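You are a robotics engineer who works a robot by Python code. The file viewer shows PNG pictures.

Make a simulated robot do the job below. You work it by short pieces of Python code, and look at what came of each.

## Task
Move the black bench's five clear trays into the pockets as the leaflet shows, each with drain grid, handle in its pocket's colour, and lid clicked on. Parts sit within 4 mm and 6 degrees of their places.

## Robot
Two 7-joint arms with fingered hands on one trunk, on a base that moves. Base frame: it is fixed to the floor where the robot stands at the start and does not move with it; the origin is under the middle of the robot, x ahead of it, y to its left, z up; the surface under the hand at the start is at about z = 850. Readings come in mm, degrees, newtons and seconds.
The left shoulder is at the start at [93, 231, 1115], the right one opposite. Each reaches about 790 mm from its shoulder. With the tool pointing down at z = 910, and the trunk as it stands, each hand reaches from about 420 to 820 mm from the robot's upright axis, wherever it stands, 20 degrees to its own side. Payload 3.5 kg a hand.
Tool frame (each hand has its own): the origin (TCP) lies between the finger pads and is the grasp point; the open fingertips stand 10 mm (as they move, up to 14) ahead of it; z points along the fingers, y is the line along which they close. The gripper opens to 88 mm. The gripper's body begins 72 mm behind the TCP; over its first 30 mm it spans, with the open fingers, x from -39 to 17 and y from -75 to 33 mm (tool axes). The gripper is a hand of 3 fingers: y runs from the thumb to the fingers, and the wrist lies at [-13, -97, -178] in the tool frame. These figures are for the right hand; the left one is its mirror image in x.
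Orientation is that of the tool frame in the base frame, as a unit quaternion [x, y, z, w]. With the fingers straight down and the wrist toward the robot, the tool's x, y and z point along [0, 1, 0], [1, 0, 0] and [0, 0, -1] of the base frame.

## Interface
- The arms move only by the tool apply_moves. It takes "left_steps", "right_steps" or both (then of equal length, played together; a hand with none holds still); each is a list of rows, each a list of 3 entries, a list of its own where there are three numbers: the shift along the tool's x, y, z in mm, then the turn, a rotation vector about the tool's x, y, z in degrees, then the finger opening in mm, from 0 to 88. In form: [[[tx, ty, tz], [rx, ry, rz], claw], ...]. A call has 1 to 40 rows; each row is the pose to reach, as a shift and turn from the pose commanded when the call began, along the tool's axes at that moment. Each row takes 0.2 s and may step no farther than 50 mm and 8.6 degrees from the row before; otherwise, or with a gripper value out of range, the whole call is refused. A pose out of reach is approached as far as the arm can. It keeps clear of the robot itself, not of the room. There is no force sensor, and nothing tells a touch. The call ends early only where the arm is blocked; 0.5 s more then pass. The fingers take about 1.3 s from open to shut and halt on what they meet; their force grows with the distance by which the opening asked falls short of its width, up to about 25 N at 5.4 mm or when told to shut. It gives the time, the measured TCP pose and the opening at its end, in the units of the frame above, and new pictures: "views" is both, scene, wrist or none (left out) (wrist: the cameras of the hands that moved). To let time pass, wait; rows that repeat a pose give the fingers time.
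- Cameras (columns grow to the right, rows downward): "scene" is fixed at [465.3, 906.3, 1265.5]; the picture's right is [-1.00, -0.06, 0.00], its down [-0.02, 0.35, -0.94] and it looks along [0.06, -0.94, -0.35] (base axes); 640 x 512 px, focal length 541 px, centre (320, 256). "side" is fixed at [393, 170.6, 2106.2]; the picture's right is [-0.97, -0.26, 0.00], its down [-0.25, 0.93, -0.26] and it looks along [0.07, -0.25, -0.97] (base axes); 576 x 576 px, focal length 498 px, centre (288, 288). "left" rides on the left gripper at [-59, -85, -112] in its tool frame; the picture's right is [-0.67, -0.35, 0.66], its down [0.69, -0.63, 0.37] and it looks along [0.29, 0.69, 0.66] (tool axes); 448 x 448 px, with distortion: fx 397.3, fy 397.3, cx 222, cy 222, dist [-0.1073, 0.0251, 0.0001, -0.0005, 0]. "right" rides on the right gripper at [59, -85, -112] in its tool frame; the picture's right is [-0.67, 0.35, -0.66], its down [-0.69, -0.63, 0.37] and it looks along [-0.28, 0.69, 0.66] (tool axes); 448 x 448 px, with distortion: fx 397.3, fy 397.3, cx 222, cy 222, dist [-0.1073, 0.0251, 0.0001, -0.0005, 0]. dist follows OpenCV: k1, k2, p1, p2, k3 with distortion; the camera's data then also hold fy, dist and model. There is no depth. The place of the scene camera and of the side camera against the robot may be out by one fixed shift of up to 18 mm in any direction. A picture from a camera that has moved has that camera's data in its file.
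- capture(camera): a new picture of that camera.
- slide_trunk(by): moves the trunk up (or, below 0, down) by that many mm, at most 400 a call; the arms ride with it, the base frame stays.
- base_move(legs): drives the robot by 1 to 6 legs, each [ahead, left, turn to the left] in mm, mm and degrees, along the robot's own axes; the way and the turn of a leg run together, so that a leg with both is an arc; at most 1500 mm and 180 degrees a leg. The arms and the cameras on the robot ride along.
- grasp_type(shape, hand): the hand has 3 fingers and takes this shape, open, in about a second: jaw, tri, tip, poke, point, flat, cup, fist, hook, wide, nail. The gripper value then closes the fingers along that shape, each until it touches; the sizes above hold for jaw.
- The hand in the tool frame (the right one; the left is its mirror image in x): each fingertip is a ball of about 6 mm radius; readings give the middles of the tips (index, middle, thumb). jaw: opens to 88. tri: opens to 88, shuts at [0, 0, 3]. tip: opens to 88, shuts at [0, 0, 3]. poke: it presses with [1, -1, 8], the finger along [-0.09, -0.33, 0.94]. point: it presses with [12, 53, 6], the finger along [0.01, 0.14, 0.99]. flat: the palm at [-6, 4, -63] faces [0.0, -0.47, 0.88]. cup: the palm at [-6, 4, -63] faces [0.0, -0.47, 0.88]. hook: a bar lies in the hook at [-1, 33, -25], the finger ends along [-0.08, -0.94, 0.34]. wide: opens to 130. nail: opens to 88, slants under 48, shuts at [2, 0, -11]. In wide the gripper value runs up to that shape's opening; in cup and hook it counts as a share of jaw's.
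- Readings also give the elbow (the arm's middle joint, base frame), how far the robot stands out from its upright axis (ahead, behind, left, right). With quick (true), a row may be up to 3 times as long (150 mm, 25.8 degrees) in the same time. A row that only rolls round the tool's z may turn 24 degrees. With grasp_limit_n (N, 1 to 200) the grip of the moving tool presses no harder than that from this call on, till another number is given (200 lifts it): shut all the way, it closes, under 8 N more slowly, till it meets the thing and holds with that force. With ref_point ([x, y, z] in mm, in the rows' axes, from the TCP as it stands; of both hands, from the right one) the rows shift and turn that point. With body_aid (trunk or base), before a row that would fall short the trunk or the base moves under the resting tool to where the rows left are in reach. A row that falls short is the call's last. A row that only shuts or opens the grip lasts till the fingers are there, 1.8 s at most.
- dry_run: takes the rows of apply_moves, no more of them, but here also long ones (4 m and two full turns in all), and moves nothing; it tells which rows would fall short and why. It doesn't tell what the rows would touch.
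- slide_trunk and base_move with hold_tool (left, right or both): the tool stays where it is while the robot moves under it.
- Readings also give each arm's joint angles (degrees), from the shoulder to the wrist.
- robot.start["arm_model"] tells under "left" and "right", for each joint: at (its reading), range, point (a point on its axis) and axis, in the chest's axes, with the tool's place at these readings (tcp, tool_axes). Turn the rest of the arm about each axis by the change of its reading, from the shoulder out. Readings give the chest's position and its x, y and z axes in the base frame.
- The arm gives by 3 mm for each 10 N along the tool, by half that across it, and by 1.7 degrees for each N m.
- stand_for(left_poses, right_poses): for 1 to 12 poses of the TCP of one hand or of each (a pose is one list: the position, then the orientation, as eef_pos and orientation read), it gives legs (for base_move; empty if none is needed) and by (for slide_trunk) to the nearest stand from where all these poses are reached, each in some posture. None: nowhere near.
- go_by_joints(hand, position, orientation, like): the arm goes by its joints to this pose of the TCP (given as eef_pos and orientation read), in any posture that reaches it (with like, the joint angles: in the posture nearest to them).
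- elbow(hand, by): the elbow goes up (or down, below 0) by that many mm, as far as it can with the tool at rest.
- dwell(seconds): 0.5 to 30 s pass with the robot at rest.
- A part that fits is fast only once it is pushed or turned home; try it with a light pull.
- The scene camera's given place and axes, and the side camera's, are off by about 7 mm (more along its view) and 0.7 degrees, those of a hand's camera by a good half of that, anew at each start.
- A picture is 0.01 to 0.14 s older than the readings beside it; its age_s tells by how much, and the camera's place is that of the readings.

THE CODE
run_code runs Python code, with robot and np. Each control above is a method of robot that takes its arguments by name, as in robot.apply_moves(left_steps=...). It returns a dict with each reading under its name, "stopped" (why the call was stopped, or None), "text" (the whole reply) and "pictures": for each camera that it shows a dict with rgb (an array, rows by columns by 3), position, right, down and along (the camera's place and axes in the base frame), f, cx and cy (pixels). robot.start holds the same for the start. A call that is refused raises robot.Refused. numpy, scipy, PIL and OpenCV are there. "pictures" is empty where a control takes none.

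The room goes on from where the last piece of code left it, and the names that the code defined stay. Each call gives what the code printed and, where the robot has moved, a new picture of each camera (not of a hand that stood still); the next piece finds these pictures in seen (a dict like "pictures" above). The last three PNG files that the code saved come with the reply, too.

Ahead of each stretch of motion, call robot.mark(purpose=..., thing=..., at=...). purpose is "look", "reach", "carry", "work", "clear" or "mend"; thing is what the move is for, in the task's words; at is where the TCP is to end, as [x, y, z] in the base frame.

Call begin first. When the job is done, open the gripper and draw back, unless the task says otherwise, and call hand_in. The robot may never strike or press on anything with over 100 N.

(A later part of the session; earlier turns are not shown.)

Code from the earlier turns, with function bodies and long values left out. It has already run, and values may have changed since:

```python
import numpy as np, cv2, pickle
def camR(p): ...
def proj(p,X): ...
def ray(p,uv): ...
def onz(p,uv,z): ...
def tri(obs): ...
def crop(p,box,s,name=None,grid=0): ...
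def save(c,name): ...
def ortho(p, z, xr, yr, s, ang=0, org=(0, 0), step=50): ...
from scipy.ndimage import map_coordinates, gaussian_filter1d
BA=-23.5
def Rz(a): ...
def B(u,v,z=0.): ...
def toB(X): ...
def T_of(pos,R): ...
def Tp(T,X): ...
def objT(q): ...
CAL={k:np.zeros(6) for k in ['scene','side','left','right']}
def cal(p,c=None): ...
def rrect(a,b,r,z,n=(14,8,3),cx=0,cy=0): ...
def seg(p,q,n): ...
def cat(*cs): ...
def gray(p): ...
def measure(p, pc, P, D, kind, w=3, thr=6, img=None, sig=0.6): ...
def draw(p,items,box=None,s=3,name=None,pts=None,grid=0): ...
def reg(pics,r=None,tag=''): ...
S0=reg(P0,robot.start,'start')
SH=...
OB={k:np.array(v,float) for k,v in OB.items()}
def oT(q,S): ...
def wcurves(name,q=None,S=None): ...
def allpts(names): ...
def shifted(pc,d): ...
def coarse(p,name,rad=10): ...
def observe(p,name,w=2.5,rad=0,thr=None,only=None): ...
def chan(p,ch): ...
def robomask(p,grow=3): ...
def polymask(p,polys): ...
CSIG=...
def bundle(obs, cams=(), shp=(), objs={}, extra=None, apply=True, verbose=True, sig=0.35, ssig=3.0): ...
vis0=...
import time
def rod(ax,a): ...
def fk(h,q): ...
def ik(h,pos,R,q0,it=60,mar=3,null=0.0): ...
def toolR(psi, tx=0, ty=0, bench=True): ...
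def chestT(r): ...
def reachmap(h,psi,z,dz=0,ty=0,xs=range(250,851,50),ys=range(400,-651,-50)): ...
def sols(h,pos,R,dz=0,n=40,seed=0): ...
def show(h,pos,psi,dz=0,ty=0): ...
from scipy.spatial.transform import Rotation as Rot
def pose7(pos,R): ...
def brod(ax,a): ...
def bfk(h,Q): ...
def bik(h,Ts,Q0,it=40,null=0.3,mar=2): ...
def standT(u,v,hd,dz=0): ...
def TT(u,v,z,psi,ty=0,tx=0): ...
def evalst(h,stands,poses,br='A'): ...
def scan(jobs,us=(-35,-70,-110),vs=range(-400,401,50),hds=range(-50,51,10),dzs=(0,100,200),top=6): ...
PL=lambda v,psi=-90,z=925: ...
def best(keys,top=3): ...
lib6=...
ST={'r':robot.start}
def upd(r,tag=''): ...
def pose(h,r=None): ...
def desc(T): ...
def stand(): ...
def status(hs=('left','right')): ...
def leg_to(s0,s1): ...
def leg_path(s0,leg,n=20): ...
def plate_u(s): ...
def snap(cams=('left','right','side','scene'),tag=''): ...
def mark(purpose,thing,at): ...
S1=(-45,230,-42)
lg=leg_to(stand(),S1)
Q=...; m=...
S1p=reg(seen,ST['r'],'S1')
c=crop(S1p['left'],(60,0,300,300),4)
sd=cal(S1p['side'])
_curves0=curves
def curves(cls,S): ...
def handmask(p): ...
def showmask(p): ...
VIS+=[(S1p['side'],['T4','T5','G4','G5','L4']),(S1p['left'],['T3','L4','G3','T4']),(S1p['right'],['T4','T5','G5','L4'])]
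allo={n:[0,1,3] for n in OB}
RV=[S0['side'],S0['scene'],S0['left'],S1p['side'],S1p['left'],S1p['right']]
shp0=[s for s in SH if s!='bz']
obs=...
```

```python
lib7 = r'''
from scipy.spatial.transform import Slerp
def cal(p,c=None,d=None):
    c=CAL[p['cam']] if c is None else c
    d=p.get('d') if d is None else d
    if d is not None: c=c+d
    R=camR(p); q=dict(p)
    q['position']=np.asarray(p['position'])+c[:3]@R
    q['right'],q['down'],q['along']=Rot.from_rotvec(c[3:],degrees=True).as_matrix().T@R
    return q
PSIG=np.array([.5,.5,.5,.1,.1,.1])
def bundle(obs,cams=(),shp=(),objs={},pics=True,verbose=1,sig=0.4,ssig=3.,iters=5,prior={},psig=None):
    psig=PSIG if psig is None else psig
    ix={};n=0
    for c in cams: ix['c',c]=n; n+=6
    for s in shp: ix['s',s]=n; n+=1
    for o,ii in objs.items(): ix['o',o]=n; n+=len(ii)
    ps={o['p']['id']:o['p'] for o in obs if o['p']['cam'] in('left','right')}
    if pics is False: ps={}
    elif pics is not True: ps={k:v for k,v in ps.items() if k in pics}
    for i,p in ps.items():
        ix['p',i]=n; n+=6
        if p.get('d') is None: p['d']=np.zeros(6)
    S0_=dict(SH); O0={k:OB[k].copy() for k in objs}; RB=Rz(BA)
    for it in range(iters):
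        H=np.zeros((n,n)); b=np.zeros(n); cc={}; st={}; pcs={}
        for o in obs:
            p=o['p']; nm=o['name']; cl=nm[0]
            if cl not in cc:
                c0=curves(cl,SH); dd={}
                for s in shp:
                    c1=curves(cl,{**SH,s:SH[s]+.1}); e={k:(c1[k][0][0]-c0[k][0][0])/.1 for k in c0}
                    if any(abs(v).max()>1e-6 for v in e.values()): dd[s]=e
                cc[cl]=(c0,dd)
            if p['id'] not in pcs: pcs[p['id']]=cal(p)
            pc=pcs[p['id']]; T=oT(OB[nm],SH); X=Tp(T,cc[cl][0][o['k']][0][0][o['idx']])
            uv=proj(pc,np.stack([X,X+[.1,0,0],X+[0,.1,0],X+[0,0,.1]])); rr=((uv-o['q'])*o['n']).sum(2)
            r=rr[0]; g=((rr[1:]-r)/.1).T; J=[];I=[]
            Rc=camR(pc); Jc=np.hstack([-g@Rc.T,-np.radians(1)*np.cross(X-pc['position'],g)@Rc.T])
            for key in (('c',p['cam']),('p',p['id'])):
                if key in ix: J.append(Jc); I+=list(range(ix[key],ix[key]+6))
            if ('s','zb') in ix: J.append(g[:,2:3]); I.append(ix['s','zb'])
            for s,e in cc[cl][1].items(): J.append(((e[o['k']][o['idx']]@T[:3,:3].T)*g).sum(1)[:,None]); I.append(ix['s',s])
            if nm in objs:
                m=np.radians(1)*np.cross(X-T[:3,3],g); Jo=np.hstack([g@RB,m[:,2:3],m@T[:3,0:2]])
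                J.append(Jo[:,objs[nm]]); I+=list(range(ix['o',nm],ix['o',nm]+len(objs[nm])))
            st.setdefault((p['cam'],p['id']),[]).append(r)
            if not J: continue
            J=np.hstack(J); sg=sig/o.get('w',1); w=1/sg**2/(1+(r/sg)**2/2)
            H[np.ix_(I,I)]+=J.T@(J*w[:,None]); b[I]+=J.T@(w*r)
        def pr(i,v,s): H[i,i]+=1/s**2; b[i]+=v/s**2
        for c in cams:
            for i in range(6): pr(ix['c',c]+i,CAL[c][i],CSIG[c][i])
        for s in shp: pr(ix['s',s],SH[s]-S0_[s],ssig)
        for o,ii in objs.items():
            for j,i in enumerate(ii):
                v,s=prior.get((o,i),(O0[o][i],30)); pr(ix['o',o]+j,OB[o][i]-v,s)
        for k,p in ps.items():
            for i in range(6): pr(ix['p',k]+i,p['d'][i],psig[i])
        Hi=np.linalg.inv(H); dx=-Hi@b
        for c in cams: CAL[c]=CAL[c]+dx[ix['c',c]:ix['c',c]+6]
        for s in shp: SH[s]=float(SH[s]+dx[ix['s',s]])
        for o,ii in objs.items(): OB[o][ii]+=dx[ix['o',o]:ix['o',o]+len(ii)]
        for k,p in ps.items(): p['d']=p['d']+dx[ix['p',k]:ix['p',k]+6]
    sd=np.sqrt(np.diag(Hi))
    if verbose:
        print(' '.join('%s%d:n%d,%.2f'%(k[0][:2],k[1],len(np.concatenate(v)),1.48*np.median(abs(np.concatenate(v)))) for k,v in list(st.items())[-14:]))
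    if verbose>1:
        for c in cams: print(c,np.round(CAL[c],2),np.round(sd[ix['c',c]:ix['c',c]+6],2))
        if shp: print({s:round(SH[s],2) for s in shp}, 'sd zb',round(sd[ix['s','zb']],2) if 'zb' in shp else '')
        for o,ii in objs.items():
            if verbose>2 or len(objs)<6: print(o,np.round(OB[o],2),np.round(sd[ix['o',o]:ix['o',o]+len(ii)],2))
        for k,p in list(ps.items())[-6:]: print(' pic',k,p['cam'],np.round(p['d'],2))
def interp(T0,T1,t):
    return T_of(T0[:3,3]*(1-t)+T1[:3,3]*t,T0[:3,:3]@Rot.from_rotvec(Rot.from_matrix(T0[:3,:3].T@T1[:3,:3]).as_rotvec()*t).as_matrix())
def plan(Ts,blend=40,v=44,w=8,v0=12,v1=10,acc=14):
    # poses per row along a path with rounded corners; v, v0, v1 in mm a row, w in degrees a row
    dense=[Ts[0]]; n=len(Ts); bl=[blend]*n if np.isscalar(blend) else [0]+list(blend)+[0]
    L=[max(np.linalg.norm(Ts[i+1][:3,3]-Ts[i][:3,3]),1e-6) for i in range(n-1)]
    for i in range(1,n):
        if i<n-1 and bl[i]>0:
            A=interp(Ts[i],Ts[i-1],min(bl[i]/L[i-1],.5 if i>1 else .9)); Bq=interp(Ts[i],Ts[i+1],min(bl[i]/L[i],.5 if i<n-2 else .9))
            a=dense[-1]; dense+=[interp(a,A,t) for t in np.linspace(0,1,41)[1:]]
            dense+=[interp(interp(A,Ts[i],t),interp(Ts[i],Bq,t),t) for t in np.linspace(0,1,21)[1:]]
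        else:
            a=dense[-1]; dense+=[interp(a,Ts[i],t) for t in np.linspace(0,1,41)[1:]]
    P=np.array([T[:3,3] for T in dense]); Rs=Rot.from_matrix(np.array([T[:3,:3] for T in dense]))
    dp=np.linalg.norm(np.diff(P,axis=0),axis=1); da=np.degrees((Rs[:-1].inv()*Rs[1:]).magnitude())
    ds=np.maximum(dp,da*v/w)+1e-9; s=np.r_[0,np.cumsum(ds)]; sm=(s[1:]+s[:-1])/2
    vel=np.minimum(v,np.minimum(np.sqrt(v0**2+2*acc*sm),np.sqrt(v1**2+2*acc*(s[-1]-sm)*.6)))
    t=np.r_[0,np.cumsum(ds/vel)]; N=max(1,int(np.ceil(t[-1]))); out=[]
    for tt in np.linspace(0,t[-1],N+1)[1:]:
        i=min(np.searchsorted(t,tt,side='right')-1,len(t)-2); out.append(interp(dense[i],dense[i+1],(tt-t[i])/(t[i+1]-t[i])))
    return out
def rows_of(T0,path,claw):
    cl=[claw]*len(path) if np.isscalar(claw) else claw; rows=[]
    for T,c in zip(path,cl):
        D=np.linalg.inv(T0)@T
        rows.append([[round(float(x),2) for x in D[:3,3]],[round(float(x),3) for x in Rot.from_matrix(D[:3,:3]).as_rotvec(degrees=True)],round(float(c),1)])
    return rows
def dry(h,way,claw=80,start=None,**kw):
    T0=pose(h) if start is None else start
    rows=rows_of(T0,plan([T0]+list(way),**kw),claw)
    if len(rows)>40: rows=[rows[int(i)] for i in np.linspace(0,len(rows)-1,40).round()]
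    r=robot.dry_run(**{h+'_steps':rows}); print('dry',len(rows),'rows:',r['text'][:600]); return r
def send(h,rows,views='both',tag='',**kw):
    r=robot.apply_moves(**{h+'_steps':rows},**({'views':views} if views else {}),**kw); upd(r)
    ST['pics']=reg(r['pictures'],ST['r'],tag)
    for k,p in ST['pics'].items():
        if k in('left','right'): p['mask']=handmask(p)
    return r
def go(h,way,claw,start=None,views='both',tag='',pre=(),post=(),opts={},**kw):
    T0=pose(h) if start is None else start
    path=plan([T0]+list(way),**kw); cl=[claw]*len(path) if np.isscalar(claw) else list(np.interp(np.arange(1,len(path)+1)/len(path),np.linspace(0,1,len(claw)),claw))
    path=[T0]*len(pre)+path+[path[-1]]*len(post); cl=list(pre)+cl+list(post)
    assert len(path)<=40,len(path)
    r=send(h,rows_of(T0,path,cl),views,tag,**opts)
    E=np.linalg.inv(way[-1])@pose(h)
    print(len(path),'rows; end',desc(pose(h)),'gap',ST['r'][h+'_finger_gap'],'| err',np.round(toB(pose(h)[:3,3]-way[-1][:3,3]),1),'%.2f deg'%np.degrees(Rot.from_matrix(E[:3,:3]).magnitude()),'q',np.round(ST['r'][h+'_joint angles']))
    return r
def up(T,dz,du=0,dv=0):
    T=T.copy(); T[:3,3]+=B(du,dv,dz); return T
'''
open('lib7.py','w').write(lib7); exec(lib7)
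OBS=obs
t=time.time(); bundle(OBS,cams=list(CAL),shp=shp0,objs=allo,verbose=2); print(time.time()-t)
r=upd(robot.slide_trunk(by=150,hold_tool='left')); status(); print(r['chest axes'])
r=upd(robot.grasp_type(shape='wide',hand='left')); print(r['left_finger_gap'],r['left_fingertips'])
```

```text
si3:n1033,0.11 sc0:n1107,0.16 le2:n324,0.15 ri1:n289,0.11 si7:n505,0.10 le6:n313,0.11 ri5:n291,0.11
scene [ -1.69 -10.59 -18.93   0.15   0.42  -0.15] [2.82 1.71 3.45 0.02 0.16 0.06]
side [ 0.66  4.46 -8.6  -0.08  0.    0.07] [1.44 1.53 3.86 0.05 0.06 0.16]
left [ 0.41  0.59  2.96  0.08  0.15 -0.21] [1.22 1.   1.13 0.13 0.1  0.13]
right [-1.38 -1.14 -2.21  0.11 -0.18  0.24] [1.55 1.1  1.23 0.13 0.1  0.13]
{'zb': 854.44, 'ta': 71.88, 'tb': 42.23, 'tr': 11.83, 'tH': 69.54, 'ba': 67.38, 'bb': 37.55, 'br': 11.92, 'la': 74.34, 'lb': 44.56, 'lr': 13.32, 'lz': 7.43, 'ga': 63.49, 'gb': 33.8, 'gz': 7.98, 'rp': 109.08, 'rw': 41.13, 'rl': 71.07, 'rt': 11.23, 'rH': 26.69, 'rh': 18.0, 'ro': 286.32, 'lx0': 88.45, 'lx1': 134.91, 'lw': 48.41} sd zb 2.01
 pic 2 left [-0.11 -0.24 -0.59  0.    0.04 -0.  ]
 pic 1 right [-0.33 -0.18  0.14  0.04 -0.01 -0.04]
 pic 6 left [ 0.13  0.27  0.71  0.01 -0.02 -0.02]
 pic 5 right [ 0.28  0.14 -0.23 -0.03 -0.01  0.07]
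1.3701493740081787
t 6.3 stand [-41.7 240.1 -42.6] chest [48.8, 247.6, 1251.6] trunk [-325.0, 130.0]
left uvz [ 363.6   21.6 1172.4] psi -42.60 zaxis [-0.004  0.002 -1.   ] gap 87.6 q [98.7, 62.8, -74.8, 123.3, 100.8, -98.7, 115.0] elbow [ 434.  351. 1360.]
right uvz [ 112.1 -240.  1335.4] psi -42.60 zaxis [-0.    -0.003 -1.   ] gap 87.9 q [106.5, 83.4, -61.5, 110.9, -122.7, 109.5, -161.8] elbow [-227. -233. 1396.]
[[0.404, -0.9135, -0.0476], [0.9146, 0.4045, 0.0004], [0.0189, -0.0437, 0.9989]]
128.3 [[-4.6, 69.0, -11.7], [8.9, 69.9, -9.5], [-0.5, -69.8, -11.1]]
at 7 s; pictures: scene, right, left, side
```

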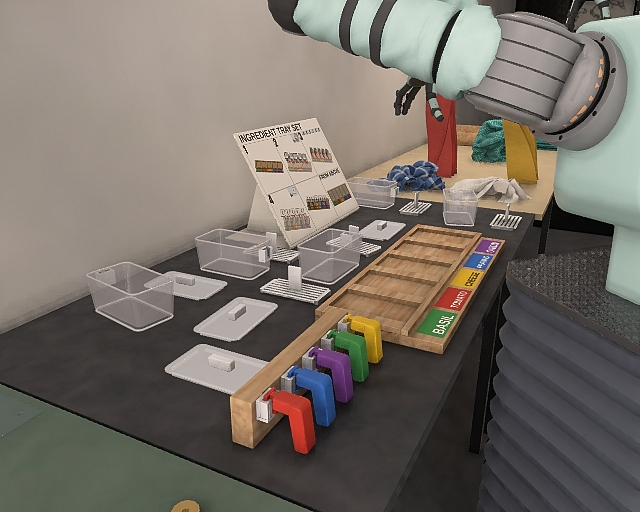

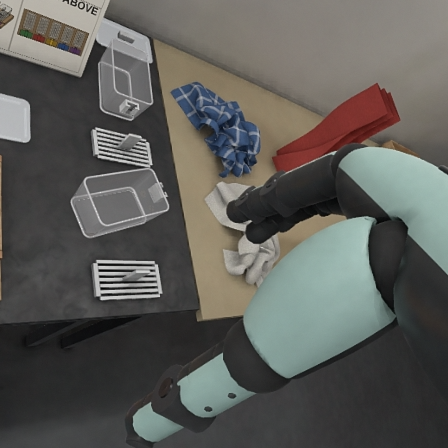

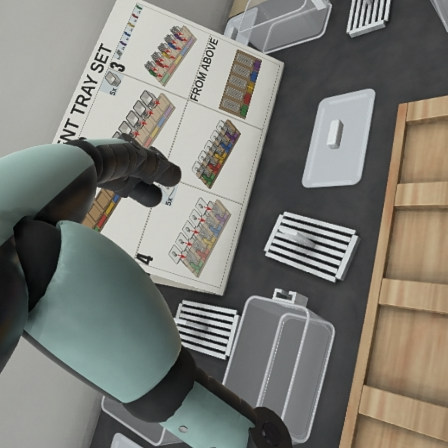

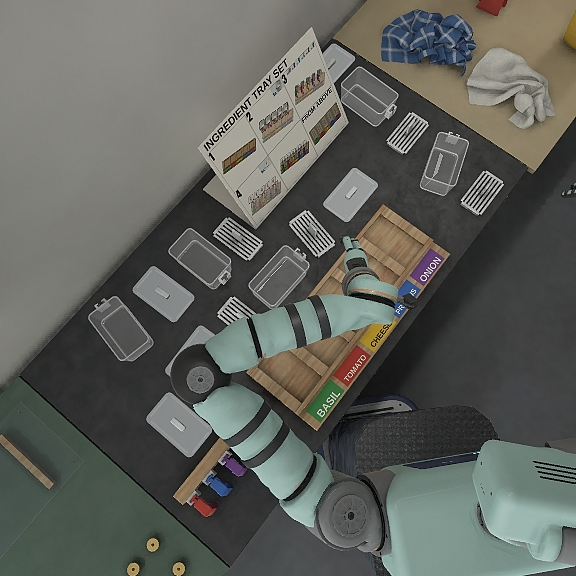

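```python
S2p=reg(seen,ST['r'],'S1 high')
for k in('left','right'): S2p[k]['mask']=handmask(S2p[k])
r=ST['r']; Cn=chestT(r); Bn=T_of([*r['robot x, y, heading'][:2],0],Rz(r['robot x, y, heading'][2])); Cr=np.linalg.inv(Bn)@Cn
print(np.round(Cr,3))
def standT(u,v,hd,dz=150):
    C=np.eye(4); C[:3,:3]=Rot.from_euler('y',12+(2.73-12)*dz/150,degrees=True).as_matrix(); C[:3,3]=[34.7+(Cr[0,3]-34.7)*dz/150,0,1095.5+(Cr[2,3]-1095.5)*dz/150]
    return T_of(B(u,v,0),Rz(BA+hd))@C
ps=[TT(713,143,908,-90),TT(700,142,1010,-90),TT(746,404,908,78.7),TT(730,401,1010,78.7),TT(358,7,925,-90),TT(358,7,1010,-90)]
for dz in (150,100,50):
    Q,m=evalst('left',[tuple(stand())+(dz,)],ps); print(dz,np.round(m)); 
    if dz==150: print(np.round(Q))
_=dry('left',[TT(690,143,1020,-90),TT(713,143,908,-90)])
_=dry('left',[TT(600,300,1050,0),TT(730,401,1010,78.7),TT(746,404,908,78.7)])
```

```text
[[   0.999    0.001    0.048  -13.399]
 [  -0.001    1.      -0.      -3.578]
 [  -0.048    0.       0.999 1251.5  ]
 [   0.       0.       0.       1.   ]]
150 [[-1. 21. -1. 22. 37. 30.]]
[[[  56.   39.   -5.   21.   93.  -84.  -54.]
  [  65.   48.  -28.   23.  116.  -90.  -44.]
  [  29.   64.  -28.   61.   88. -140. -170.]
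  [  72.   71.  -90.   48.  109. -106.  150.]
  [  38.   41.  -44.  107.   69.  -73.   30.]
  [  48.   47.  -43.  114.   81.  -82.   40.]]]
100 [[ 9. 40. 27. 18. 28. 24.]]
50 [[39. 49. 21. 16. 21. 20.]]
dry 14 rows: left hand would fall short: row 11, 12, 13, 14 (row 11: the arm is stretched; short by 4.0 mm and 0.0 degrees; the last pose is in reach with the trunk moved by -200.0 mm; with body_aid the robot looks for a place from which the rows are in reach)
left fingertips at the last pose, as now bent (base frame): [[678.0, -213.0, 921.0], [690.0, -220.0, 920.0], [738.0, -88.0, 921.0]]
dry 23 rows: left hand would fall short: row 23 (row 23: the arm is stretched; short by 8.0 mm and 0.0 degrees; the last pose is in reach with the trunk moved by -150.0 mm; with body_aid the robot looks for a place from which the rows are in reach)
left fingertips at the last pose, as now bent (base frame): [[888.0, 128.0, 920.0], [877.0, 137.0, 919.0], [804.0, 17.0, 921.0]]
at 7 s; pictures: scene, side
```

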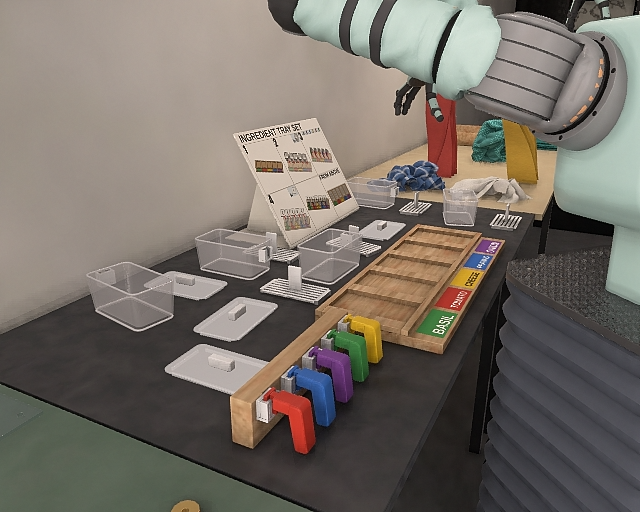

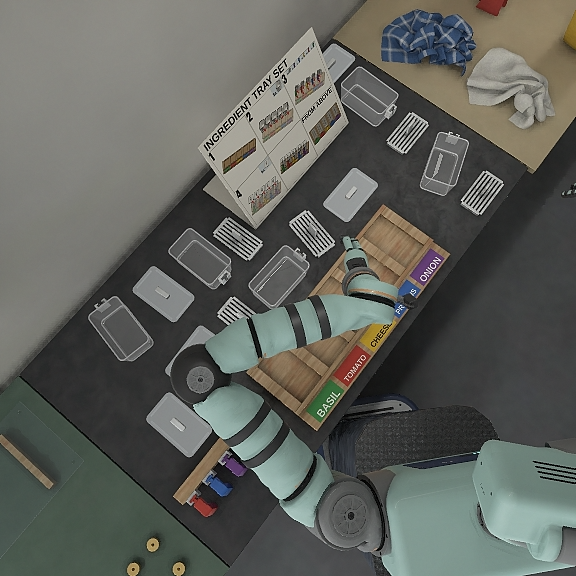

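```python
for ty in (12,18,24):
    ps=[TT(713,143,908,-90,ty),TT(746,404,908,78.7,-ty),TT(730,401,1010,78.7,-ty),TT(358,7,925,-90,ty),TT(358,7,1010,-90,ty)]
    Q,m=evalst('left',[tuple(stand())+(150,)],ps); print(ty,np.round(m),np.round(Q[0,:2]))
def dry(h,way,claw=80,start=None,**kw):
    T0=pose(h) if start is None else start
    rows=rows_of(T0,plan([T0]+list(way),**kw),claw)
    if len(rows)>40: rows=[rows[int(i)] for i in np.linspace(0,len(rows)-1,40).round()]
    r=robot.dry_run(**{h+'_steps':rows}); print('dry',len(rows),'rows:',r['text'].split('\n')[0][:500]); return r
ty=20
r=dry('left',[TT(690,143,1020,-90,ty),TT(713,143,908,-90,ty),TT(700,143,1010,-90,ty),TT(358,7,1010,-90,ty),TT(358,7,925,-90,ty)]); print(r.keys()); print(r['text'])
_=dry('left',[TT(600,300,1050,0),TT(730,401,1010,78.7,-15),TT(746,404,908,78.7,-15)])
# leaflet's extent
for nm,a,b in [('top left',(197.5,148),(233.3,134)),('top right',(312,27),(315.5,117.5)),('bottom left',(256,229.5),(290,248.5)),('bottom right',(349,123),(359.5,208.5))]:
    X,e=tri([(cal(S0['side']),a),(cal(S0['scene']),b)]); print(nm,np.round(toB(X)),e)
```

```text
12 [[22. 23.  9. 32. 25.]] [[  56.   44.  -34.   24.  113.  -65.  -63.]
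 [  40.   55.  -27.   45.   57. -103.  149.]]
18 [[39. 23.  8. 30. 23.]] [[  51.   51.  -44.   41.  113.  -53.  -60.]
 [  33.   49.   -8.   53.   41. -104.  149.]]
24 [[48. 28. 33. 29. 21.]] [[  46.   53.  -40.   50.  102.  -46.  -56.]
 [  28.   41.    8.   60.   24. -101.  144.]]
dry 25 rows: every row is in reach
dict_keys(['stopped', 'text', 'every row is in reach', 'left fingertips at the last pose, as now bent (base frame)', 'pictures'])
every row is in reach
left fingertips at the last pose, as now bent (base frame): [[295.0, -195.0, 935.0], [307.0, -201.0, 939.0], [354.0, -69.0, 938.0]]
dry 23 rows: every row is in reach
top left [ 815.  -18. 1115.] [array([0., 0.]), array([-0., -0.])]
top right [ 814. -435. 1116.] [array([-0.3, -0.1]), array([0.2, 0. ])]
bottom left [666. -17. 858.] [array([-0.3, -0.1]), array([0.3, 0. ])]
bottom right [ 665. -436.  856.] [array([-0.1, -0. ]), array([0.1, 0. ])]
at 7 s; pictures: scene, side
```

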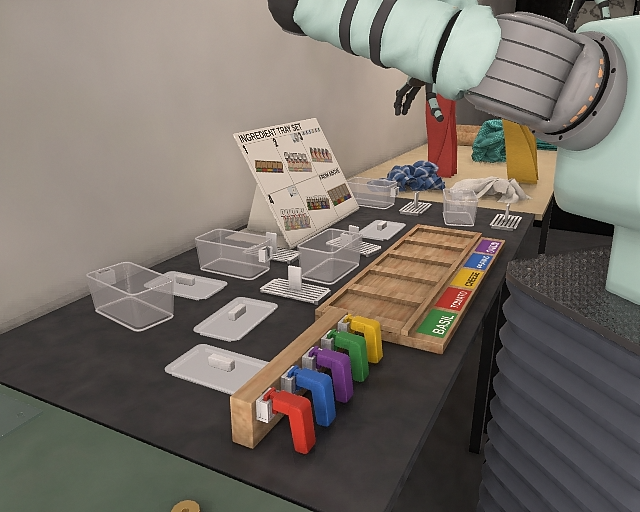

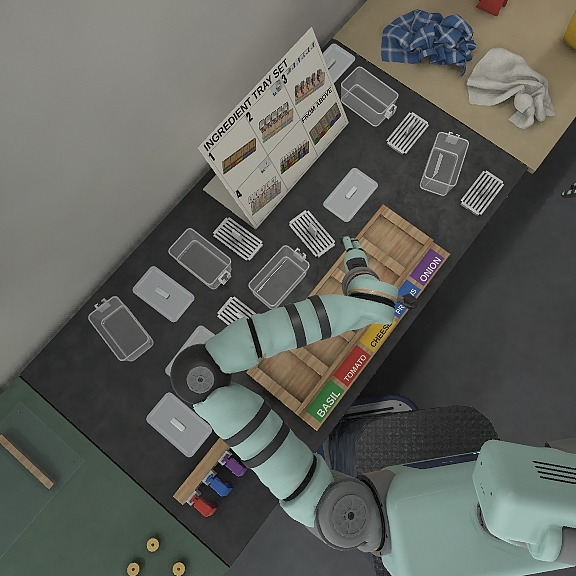

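```python
def grasp_pose(n,z,sg=-90,ty=0,dx=0):
    q=OB[n]; T=oT(q,SH); p=Tp(T,[dx,0,z]); return T_of(p,toolR(q[3]+sg,0,ty))
G=grasp_pose('T2',59,-90,20,-3)
mark('reach','clear tray',G[:3,3])
r=go('left',[up(G,120,-45),up(G,42,-12)],[128,108,108],blend=70,tag='hover T2')
print(r['left_fingertips'])
pl=ST['pics']['left']
draw(pl,allpts(['T2','G2','T3']),s=2,name='a.png')
crop(ST['pics']['scene'],(150,100,400,300),4,'b.png')
```

```text
13 rows; end uvz [694.8 143.7 957.8] psi -90.06 zaxis [ 0.336 -0.001 -0.942] gap 107.6 | err [-3.   0.2  2.4] 0.43 deg q [ 54.  65. -58.  61. 115. -45. -47.]
[[-5.3, 60.2, -3.5], [8.5, 59.8, -1.8], [0.4, -59.9, -4.0]]
at 11 s; pictures: scene, left, side, a.png, b.png
```

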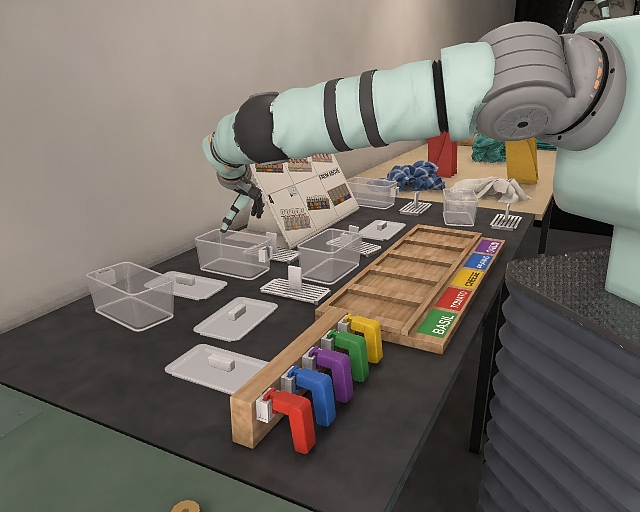

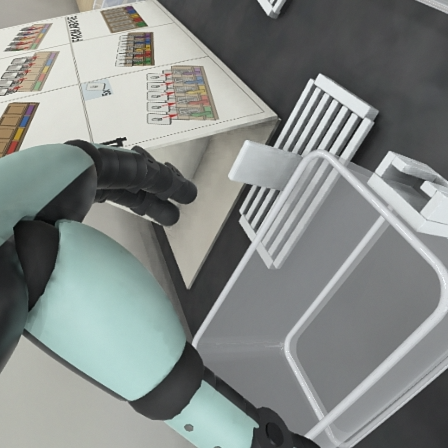

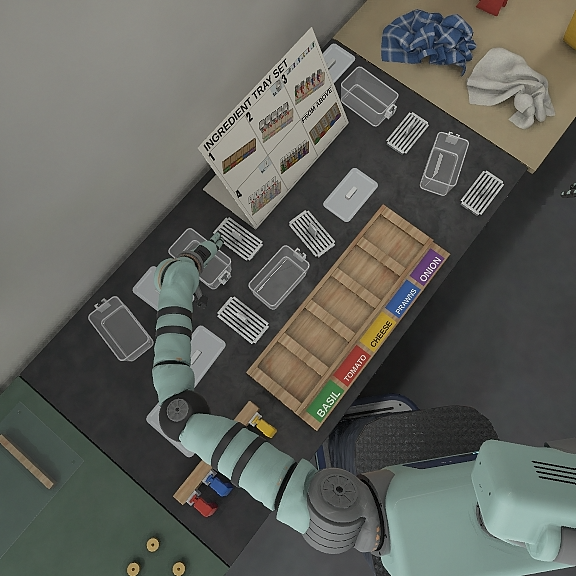

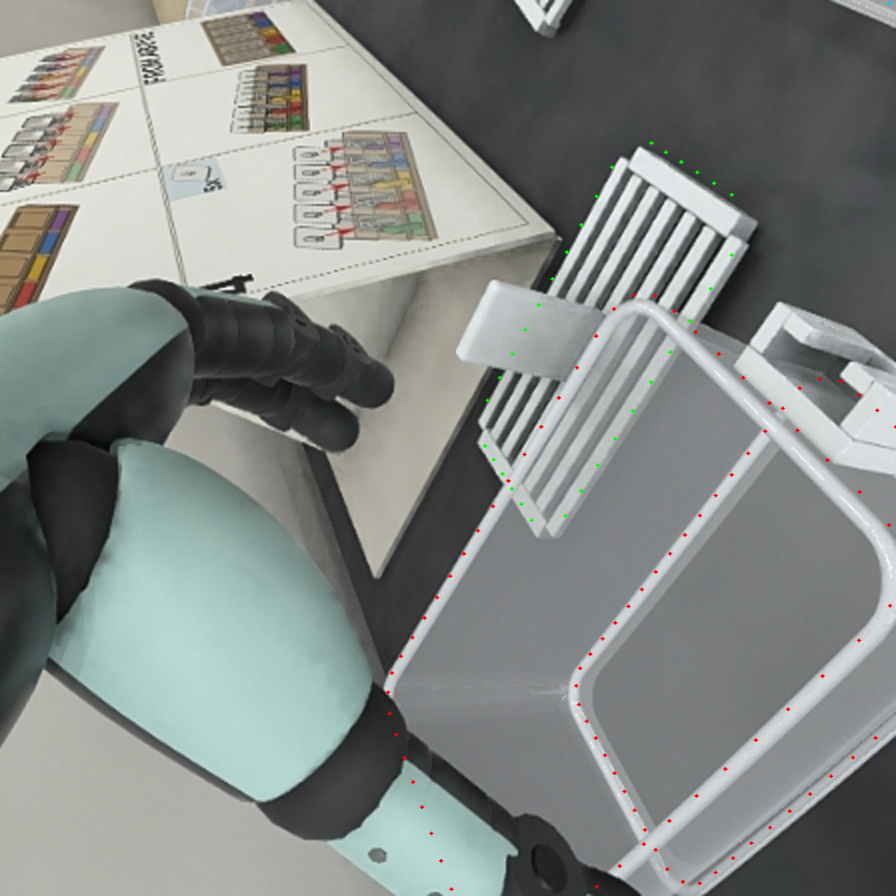

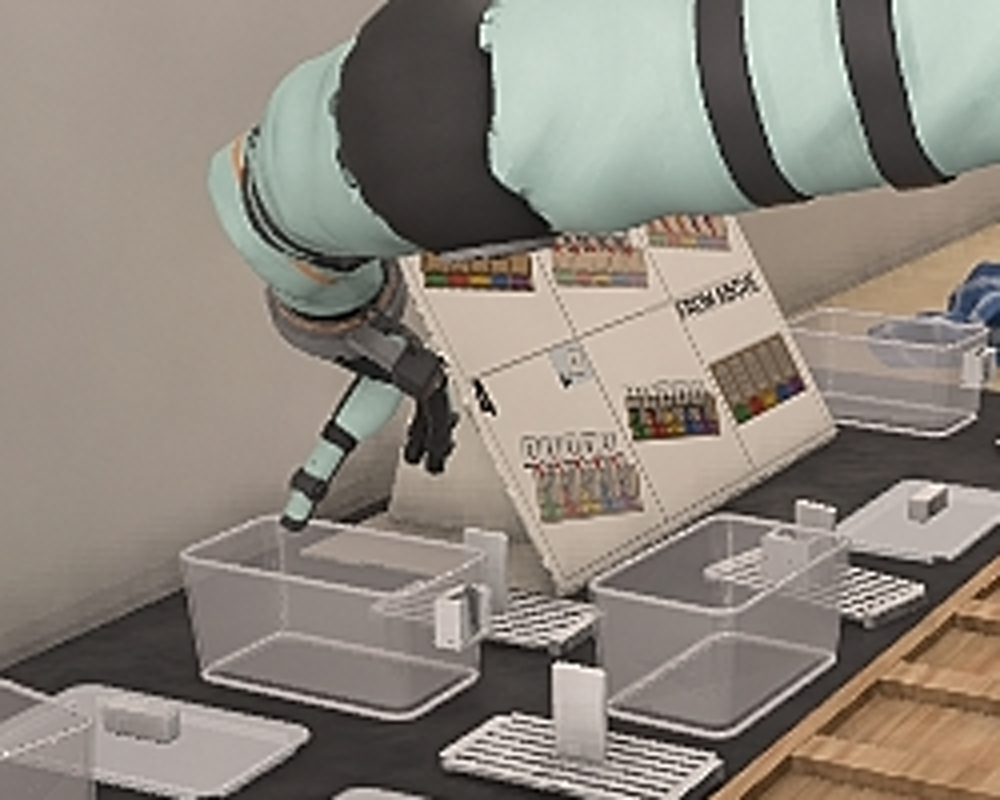

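```python
lib8 = r'''
def measure(p,pc,P,D,kind,w=3,thr=6,img=None,sig=0.6,tube=3.0):
    g=gray(p) if img is None else img
    uv=proj(pc,P); t=proj(pc,P+D*0.5)-uv; t/=np.linalg.norm(t,axis=1,keepdims=True)+1e-9
    n=np.stack([t[:,1],-t[:,0]],1)
    wp=tube*pc['f']/np.maximum((P-pc['position'])@pc['along'],60) if kind=='ridge' else np.zeros(len(P))
    ext=np.ceil(w+4+wp.max()/2); s=np.arange(-ext,ext+.01,0.25); prof=0
    for k in (-1,0,1):
        xy=uv[:,None,:]+n[:,None,:]*s[None,:,None]+t[:,None,:]*k
        prof=prof+map_coordinates(g,[xy[...,1],xy[...,0]],order=1,mode='nearest')/3
    d1=gaussian_filter1d(prof,sig*4,axis=1,order=1)*4; ar=np.arange(len(P))
    def peak(r,m,pen=1):
        i=np.clip(np.where(m,r*pen,-1e9).argmax(1),1,len(s)-2); a,b,c=r[ar,i-1],r[ar,i],r[ar,i+1]
        den=a-2*b+c; off=0.5*(a-c)/np.minimum(den,-1e-9)
        return s[i]+np.clip(off,-1,1)*.25,b,(abs(off)<1)&(den<0)
    m=np.tile(abs(s)<=w,(len(P),1)); pen=1-0.25*(s[None]/w)**2
    if kind=='ridge':
        r=-gaussian_filter1d(prof,3.2,axis=1,order=2)*32
        pos,b,ok=peak(r,m,pen); ok&=b>thr
        big=wp>3.6
        if big.any():
            dd=gaussian_filter1d(prof,4.,axis=1,order=1)*4; k=np.round(wp*2).astype(int); ii=np.arange(len(s))[None]
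            L=np.take_along_axis(dd,np.clip(ii-k[:,None],0,len(s)-1),1); R_=-np.take_along_axis(dd,np.clip(ii+k[:,None],0,len(s)-1),1)
            c,_,_=peak(np.minimum(L,R_)+.25*(L+R_),m,pen)
            a,ba,oa=peak(d1,abs(s[None]-(c-wp/2)[:,None])<=1.75); e,be,oe=peak(-d1,abs(s[None]-(c+wp/2)[:,None])<=1.75)
            pos=np.where(big,(a+e)/2,pos); ok=np.where(big,oa&oe&(ba>thr*.35)&(be>thr*.35),ok)
            ST['tube']=((e-a)/wp*tube)[big&ok]
    else:
        r=d1 if kind=='in' else (-d1 if kind=='out' else abs(d1))
        pos,b,ok=peak(r,m,pen); ok&=b>thr
    ok&=abs(pos)<w
    q=uv+n*pos[:,None]; H,W=g.shape; mg=3+wp/2; ok&=(q[:,0]>mg)&(q[:,0]<W-1-mg)&(q[:,1]>mg)&(q[:,1]<H-1-mg)
    if p.get('mask') is not None:
        ii=np.clip(np.round(q).astype(int),0,[W-1,H-1]); ok&=~p['mask'][ii[:,1],ii[:,0]]
    return q,n,ok
def look(h,tag=''):
    p=snap((h,),tag)[h]
    if h in('left','right'): p['mask']=handmask(p)
    return p
def toolT(p):
    # the tool's pose as the picture's own fit gives it
    a=cal(p,d=np.zeros(6)); b=cal(p)
    return T_of(b['position'],camR(b).T)@np.linalg.inv(T_of(a['position'],camR(a).T))@pose(p['cam'],p['r'])
'''
open('lib8.py','w').write(lib8); exec(lib8)
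def rrect_dense(a,b,r,z): return rrect(a,b,r,z,n=(24,12,4))
p=look('left'); print(p['position'],pl['position'],ST['r']['left_eef_pos'],pl['r']['left_eef_pos'],ST['r']['clock'],p['age_s'],pl['age_s'])
pT2=p
ss=snap(('side',))['side']; ss['mask']=robomask(ss,4)
VIS+=[(S2p['right'],['T4','T5','G5']),(S2p['left'],['T3','L4','G3'])]; RV+=[S2p['left'],ss]
def allobs(w=2): return [o for p,ns in VIS for n in ns for o in observe(p,n,w=w)]+[o for p in RV for o in observe(p,'R',w=w,thr=5)]
OBS=allobs(2.5)
for w in (6,3,2):
    o2=observe(pT2,'T2',w=w); print(np.median(ST['tube']))
    bundle(OBS+o2,cams=list(CAL),shp=shp0,objs=allo,verbose=1+(w==2),iters=4)
print(OB['T2'],OB['R'])
draw(pT2,allpts(['T2','G2','T3']),s=2,name='a.png',pts=np.concatenate([o['q'] for o in o2]))
```

```text
[ 643.   -31.2 1042.6] [ 643.   -31.2 1042.6] [694.5, -145.3, 957.8] [694.5, -145.3, 957.8] 10.9 0.045 0.045
3.3423388525820803
si3:n1039,0.11 sc0:n1115,0.17 le2:n316,0.14 ri1:n289,0.11 si7:n509,0.10 le6:n310,0.10 ri5:n290,0.11 ri9:n249,0.07 le10:n246,0.13 si15:n289,0.12 le14:n59,0.11
3.357557732973771
si3:n1039,0.11 sc0:n1115,0.17 le2:n316,0.14 ri1:n289,0.11 si7:n509,0.10 le6:n310,0.10 ri5:n290,0.11 ri9:n249,0.08 le10:n246,0.13 si15:n289,0.12 le14:n69,0.14
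3.367046062802006
si3:n1039,0.11 sc0:n1115,0.17 le2:n316,0.14 ri1:n289,0.11 si7:n509,0.10 le6:n310,0.10 ri5:n290,0.11 ri9:n249,0.08 le10:n246,0.13 si15:n289,0.12 le14:n69,0.14
scene [ -5.41  -9.66 -23.77   0.16   0.53  -0.1 ] [1.5  1.44 1.43 0.02 0.08 0.03]
side [ -0.59   3.72 -14.59  -0.05   0.02   0.19] [1.16 1.07 1.63 0.04 0.05 0.08]
left [-0.37  0.    3.22  0.18  0.19 -0.14] [1.02 0.54 1.03 0.08 0.06 0.07]
right [ 0.14 -0.78 -2.03  0.05 -0.11  0.29] [0.93 0.82 1.06 0.08 0.07 0.08]
{'zb': 852.76, 'ta': 72.36, 'tb': 42.46, 'tr': 11.73, 'tH': 69.99, 'ba': 67.79, 'bb': 37.84, 'br': 11.81, 'la': 74.83, 'lb': 44.84, 'lr': 13.4, 'lz': 7.39, 'ga': 63.89, 'gb': 34.0, 'gz': 8.06, 'rp': 109.76, 'rw': 41.45, 'rl': 71.61, 'rt': 11.26, 'rH': 26.79, 'rh': 18.03, 'ro': 288.18, 'lx0': 88.97, 'lx1': 134.95, 'lw': 48.68} sd zb 1.61
 pic 1 right [-0.23 -0.16  0.01  0.04  0.01 -0.04]
 pic 6 left [ 0.13  0.18  0.39  0.01 -0.02 -0.03]
 pic 5 right [ 0.39  0.39 -0.53 -0.04 -0.01  0.1 ]
 pic 9 right [-0.16 -0.27  0.44  0.01 -0.01 -0.03]
 pic 10 left [ 0.04  0.19  0.48  0.01  0.01 -0.04]
 pic 14 left [ 0.18 -0.05  0.02 -0.02 -0.02  0.07]
[716.26786957 142.65003847   0.          -0.37598187] [359.32523198   5.65030233   0.          -0.25755554]
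at 11 s; pictures: a.png
```

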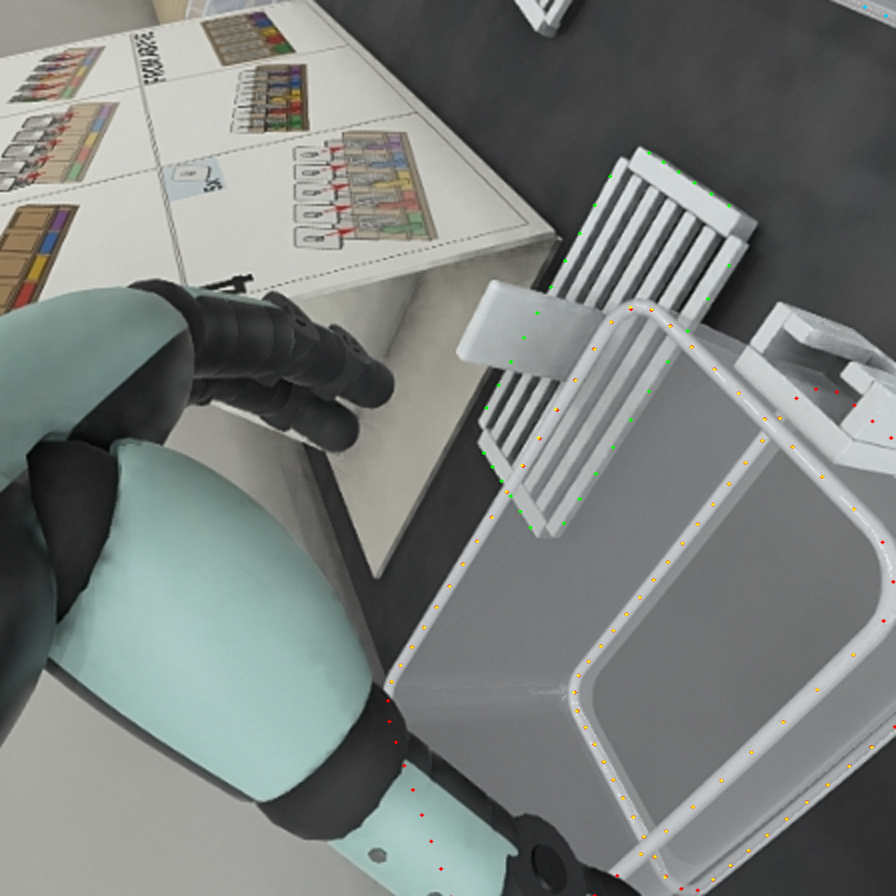

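```python
VIS.append((pT2,['T2'])); OBS+=o2
G=grasp_pose('T2',58,-90,20,-3)
r=go('left',[G],108,post=[0],opts=dict(grasp_limit_n=15),tag='grip T2',v=25)
print(r['left_fingertips'],r['clock'])
pl=ST['pics']['left']
draw(pl,allpts(['T2','G2']),s=2,name='a.png')
```

```text
4 rows; end uvz [716.8 141.3 910.7] psi -90.73 zaxis [ 0.344 -0.001 -0.939] gap 90.9 | err [ 3.5 -1.3 -0.1] 0.41 deg q [ 53.  55. -53.  44. 119. -47. -62.]
[[-4.7, 51.1, 1.7], [8.8, 42.9, 2.9], [0.4, -57.4, -2.8]] 13.2
at 13 s; pictures: scene, left, side, a.png
```

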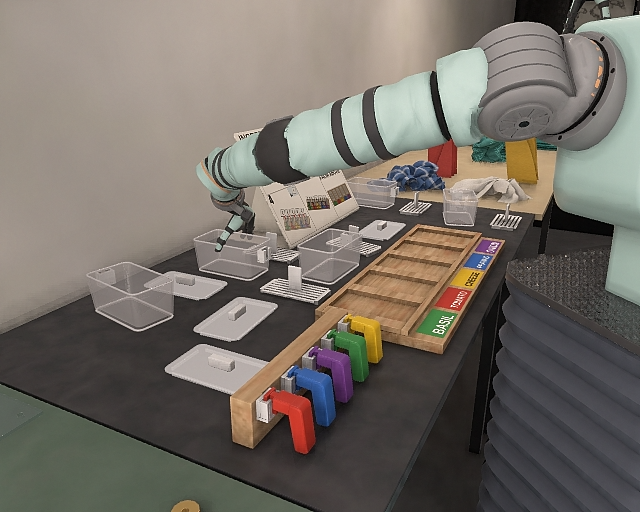

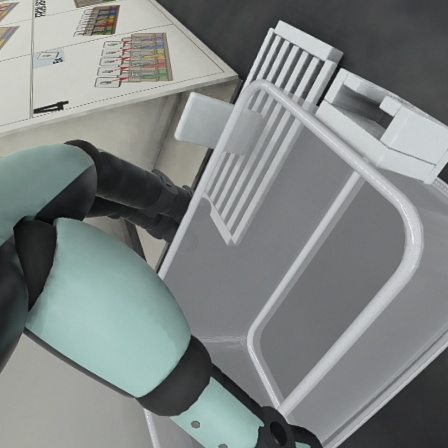

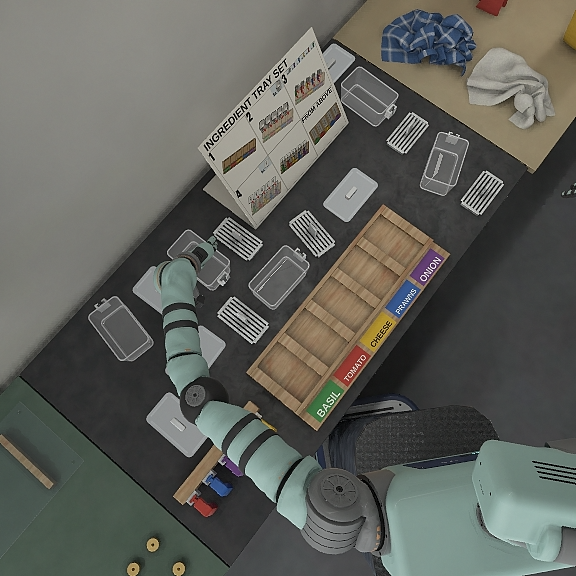

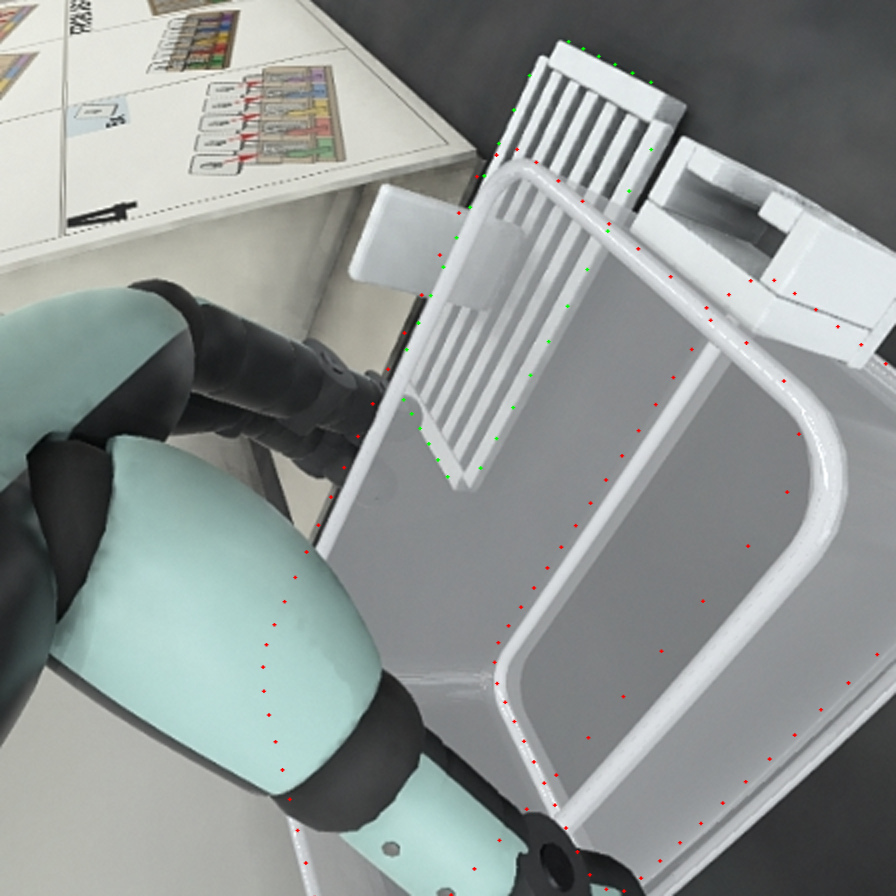

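```python
def fitobj(ps,n,free=(0,1,3),ws=(8,4,2),rad=0,prior={},verbose=1,pics=False,thr=None):
    if not isinstance(ps,list): ps=[ps]
    if len(OB[n])==4: OB[n]=np.r_[OB[n],0,0]
    for i,w in enumerate(ws):
        o=[x for p in ps for x in observe(p,n,w=w if p['cam'] in('left','right') else min(w,2.5),rad=rad if i==0 else 0,thr=thr)]
        bundle(o,objs={n:list(free)},pics=pics,verbose=0,sig=max(.4,w/5),prior=prior,iters=4)
    if verbose: bundle(o,objs={n:list(free)},pics=pics,verbose=2,prior=prior,iters=2)
    return o
def coarse(p,name,rad=10):
    pc=cal(p); g=gray(p); H,W=g.shape; st=.5 if rad<=10 else 1
    dx,dy=np.meshgrid(np.arange(-rad,rad+.1,st),np.arange(-rad,rad+.1,st)); sc=np.zeros(dx.shape); gs=cv2.GaussianBlur(g,(0,0),0.8 if rad<=10 else 1.5)
    for k,(P,D,kind) in wcurves(name).items():
        uv=proj(pc,P); t=proj(pc,P+D*.5)-uv; t/=np.linalg.norm(t,axis=1,keepdims=True)+1e-9; n=np.stack([t[:,1],-t[:,0]],1)
        ok=(uv[:,0]>0)&(uv[:,0]<W-1)&(uv[:,1]>0)&(uv[:,1]<H-1)
        if p.get('mask') is not None: ok[ok]&=~p['mask'][uv[ok,1].astype(int),uv[ok,0].astype(int)]
        if not ok.any(): continue
        uv,n,P=uv[ok],n[ok],P[ok]
        def f(o): return map_coordinates(gs,[(uv[:,1]+o*n[:,1])[:,None,None]+dy,(uv[:,0]+o*n[:,0])[:,None,None]+dx],order=1,mode='nearest')
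        if kind=='ridge':
            o=1.5+2.2*pc['f']/((P-pc['position'])@pc['along']); r=f(0)-np.maximum(f(o),f(-o))
        else:
            r=(f(1.5)-f(-1.5))/2; r=r if kind[:2]=='in' else (-r if kind[:3]=='out' else abs(r))
        sc+=np.clip(r,0,30).sum(0)
    i=np.unravel_index(sc.argmax(),sc.shape); return np.array([dx[i],dy[i]])
# things that get moved are kept under a new name, so that earlier views stay valid for calibration
OB['T2h']=np.r_[OB['T2'],0,0]; OB['T2h'][1]+=6
o=fitobj(pl,'T2h',free=range(6),ws=(14,8,4,2))
draw(pl,allpts(['T2h']),s=2,name='a.png',pts=np.concatenate([x['q'] for x in o]))
To=oT(OB['T2h'],SH); print(np.round(Tp(np.linalg.inv(To)@pose('left'),ST['r']['left_fingertips']),1))
```

```text
le17:n56,0.12
T2h [717.87 147.82  -0.63   0.05  -0.16  -0.18] [0.07 0.07 0.09 0.06 0.04 0.04]
[[ -5.4 -57.7  55. ]
 [  7.8 -49.7  58.6]
 [ -0.7  50.7  61.7]]
at 13 s; pictures: a.png
```

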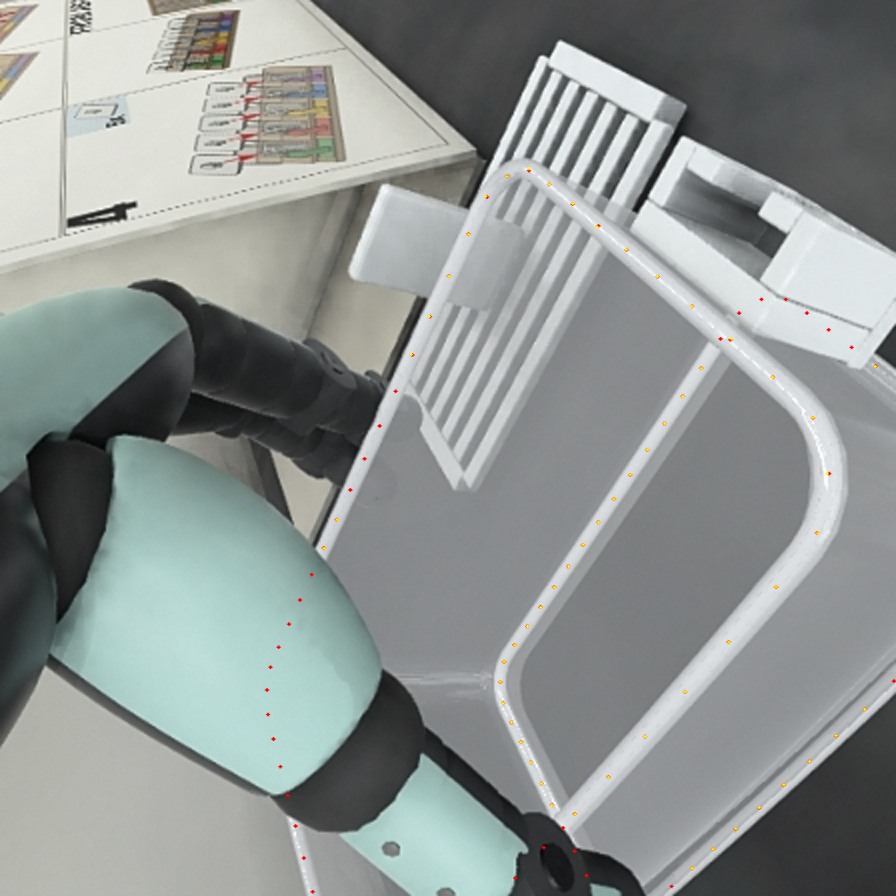

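```python
def pocket(i,dz=0):
    # i=0 is the green pocket at the left
    T=oT(OB['R'],SH); T=T.copy(); T[:3,3]=Tp(T,[0,(2-i)*SH['rp'],SH['rh']+dz]); return T
def q_of(T):
    R=Rz(-BA)@T[:3,:3]; z=R[:,2]; yaw=np.degrees(np.arctan2(R[1,0]-R[0,1],R[0,0]+R[1,1]))
    rv=Rot.from_matrix(Rz(-yaw)@R).as_rotvec(degrees=True); p=toB(T[:3,3])
    return np.array([p[0],p[1],p[2]-SH['zb'],yaw,rv[0],rv[1]])
def inhand(p,n): return np.linalg.inv(toolT(p))@oT(OB[n],SH)
Hd=inhand(pl,'T2h')
Gp=pocket(2,9+12)@np.linalg.inv(Hd); T0=pose('left')
way=[up(T0,105,-8),up(Gp,T0[2,3]+105-Gp[2,3],5),Gp]
_=dry('left',way,0,blend=45)
mark('carry','clear tray',(pocket(2)@np.linalg.inv(Hd))[:3,3])
r=go('left',way,0,blend=45,v=40,v0=8,tag='T2 over pocket')
print(r['left_fingertips'])
pl=ST['pics']['left']; OB['T2h']=q_of(pose('left')@Hd)
draw(pl,allpts(['T2h','R']),s=2,name='a.png')
```

```text
dry 15 rows: every row is in reach
16 rows; end uvz [355.3  -0.8 949.2] psi -90.88 zaxis [ 0.346 -0.003 -0.938] gap 85.8 | err [-3.1  0.2 -1.1] 0.43 deg q [ 61.  50. -74. 118.  51. -74.  57.]
[[-4.8, 47.2, 3.4], [8.9, 42.0, 4.7], [0.2, -53.6, 0.4]]
at 18 s; pictures: scene, left, side, a.png
```

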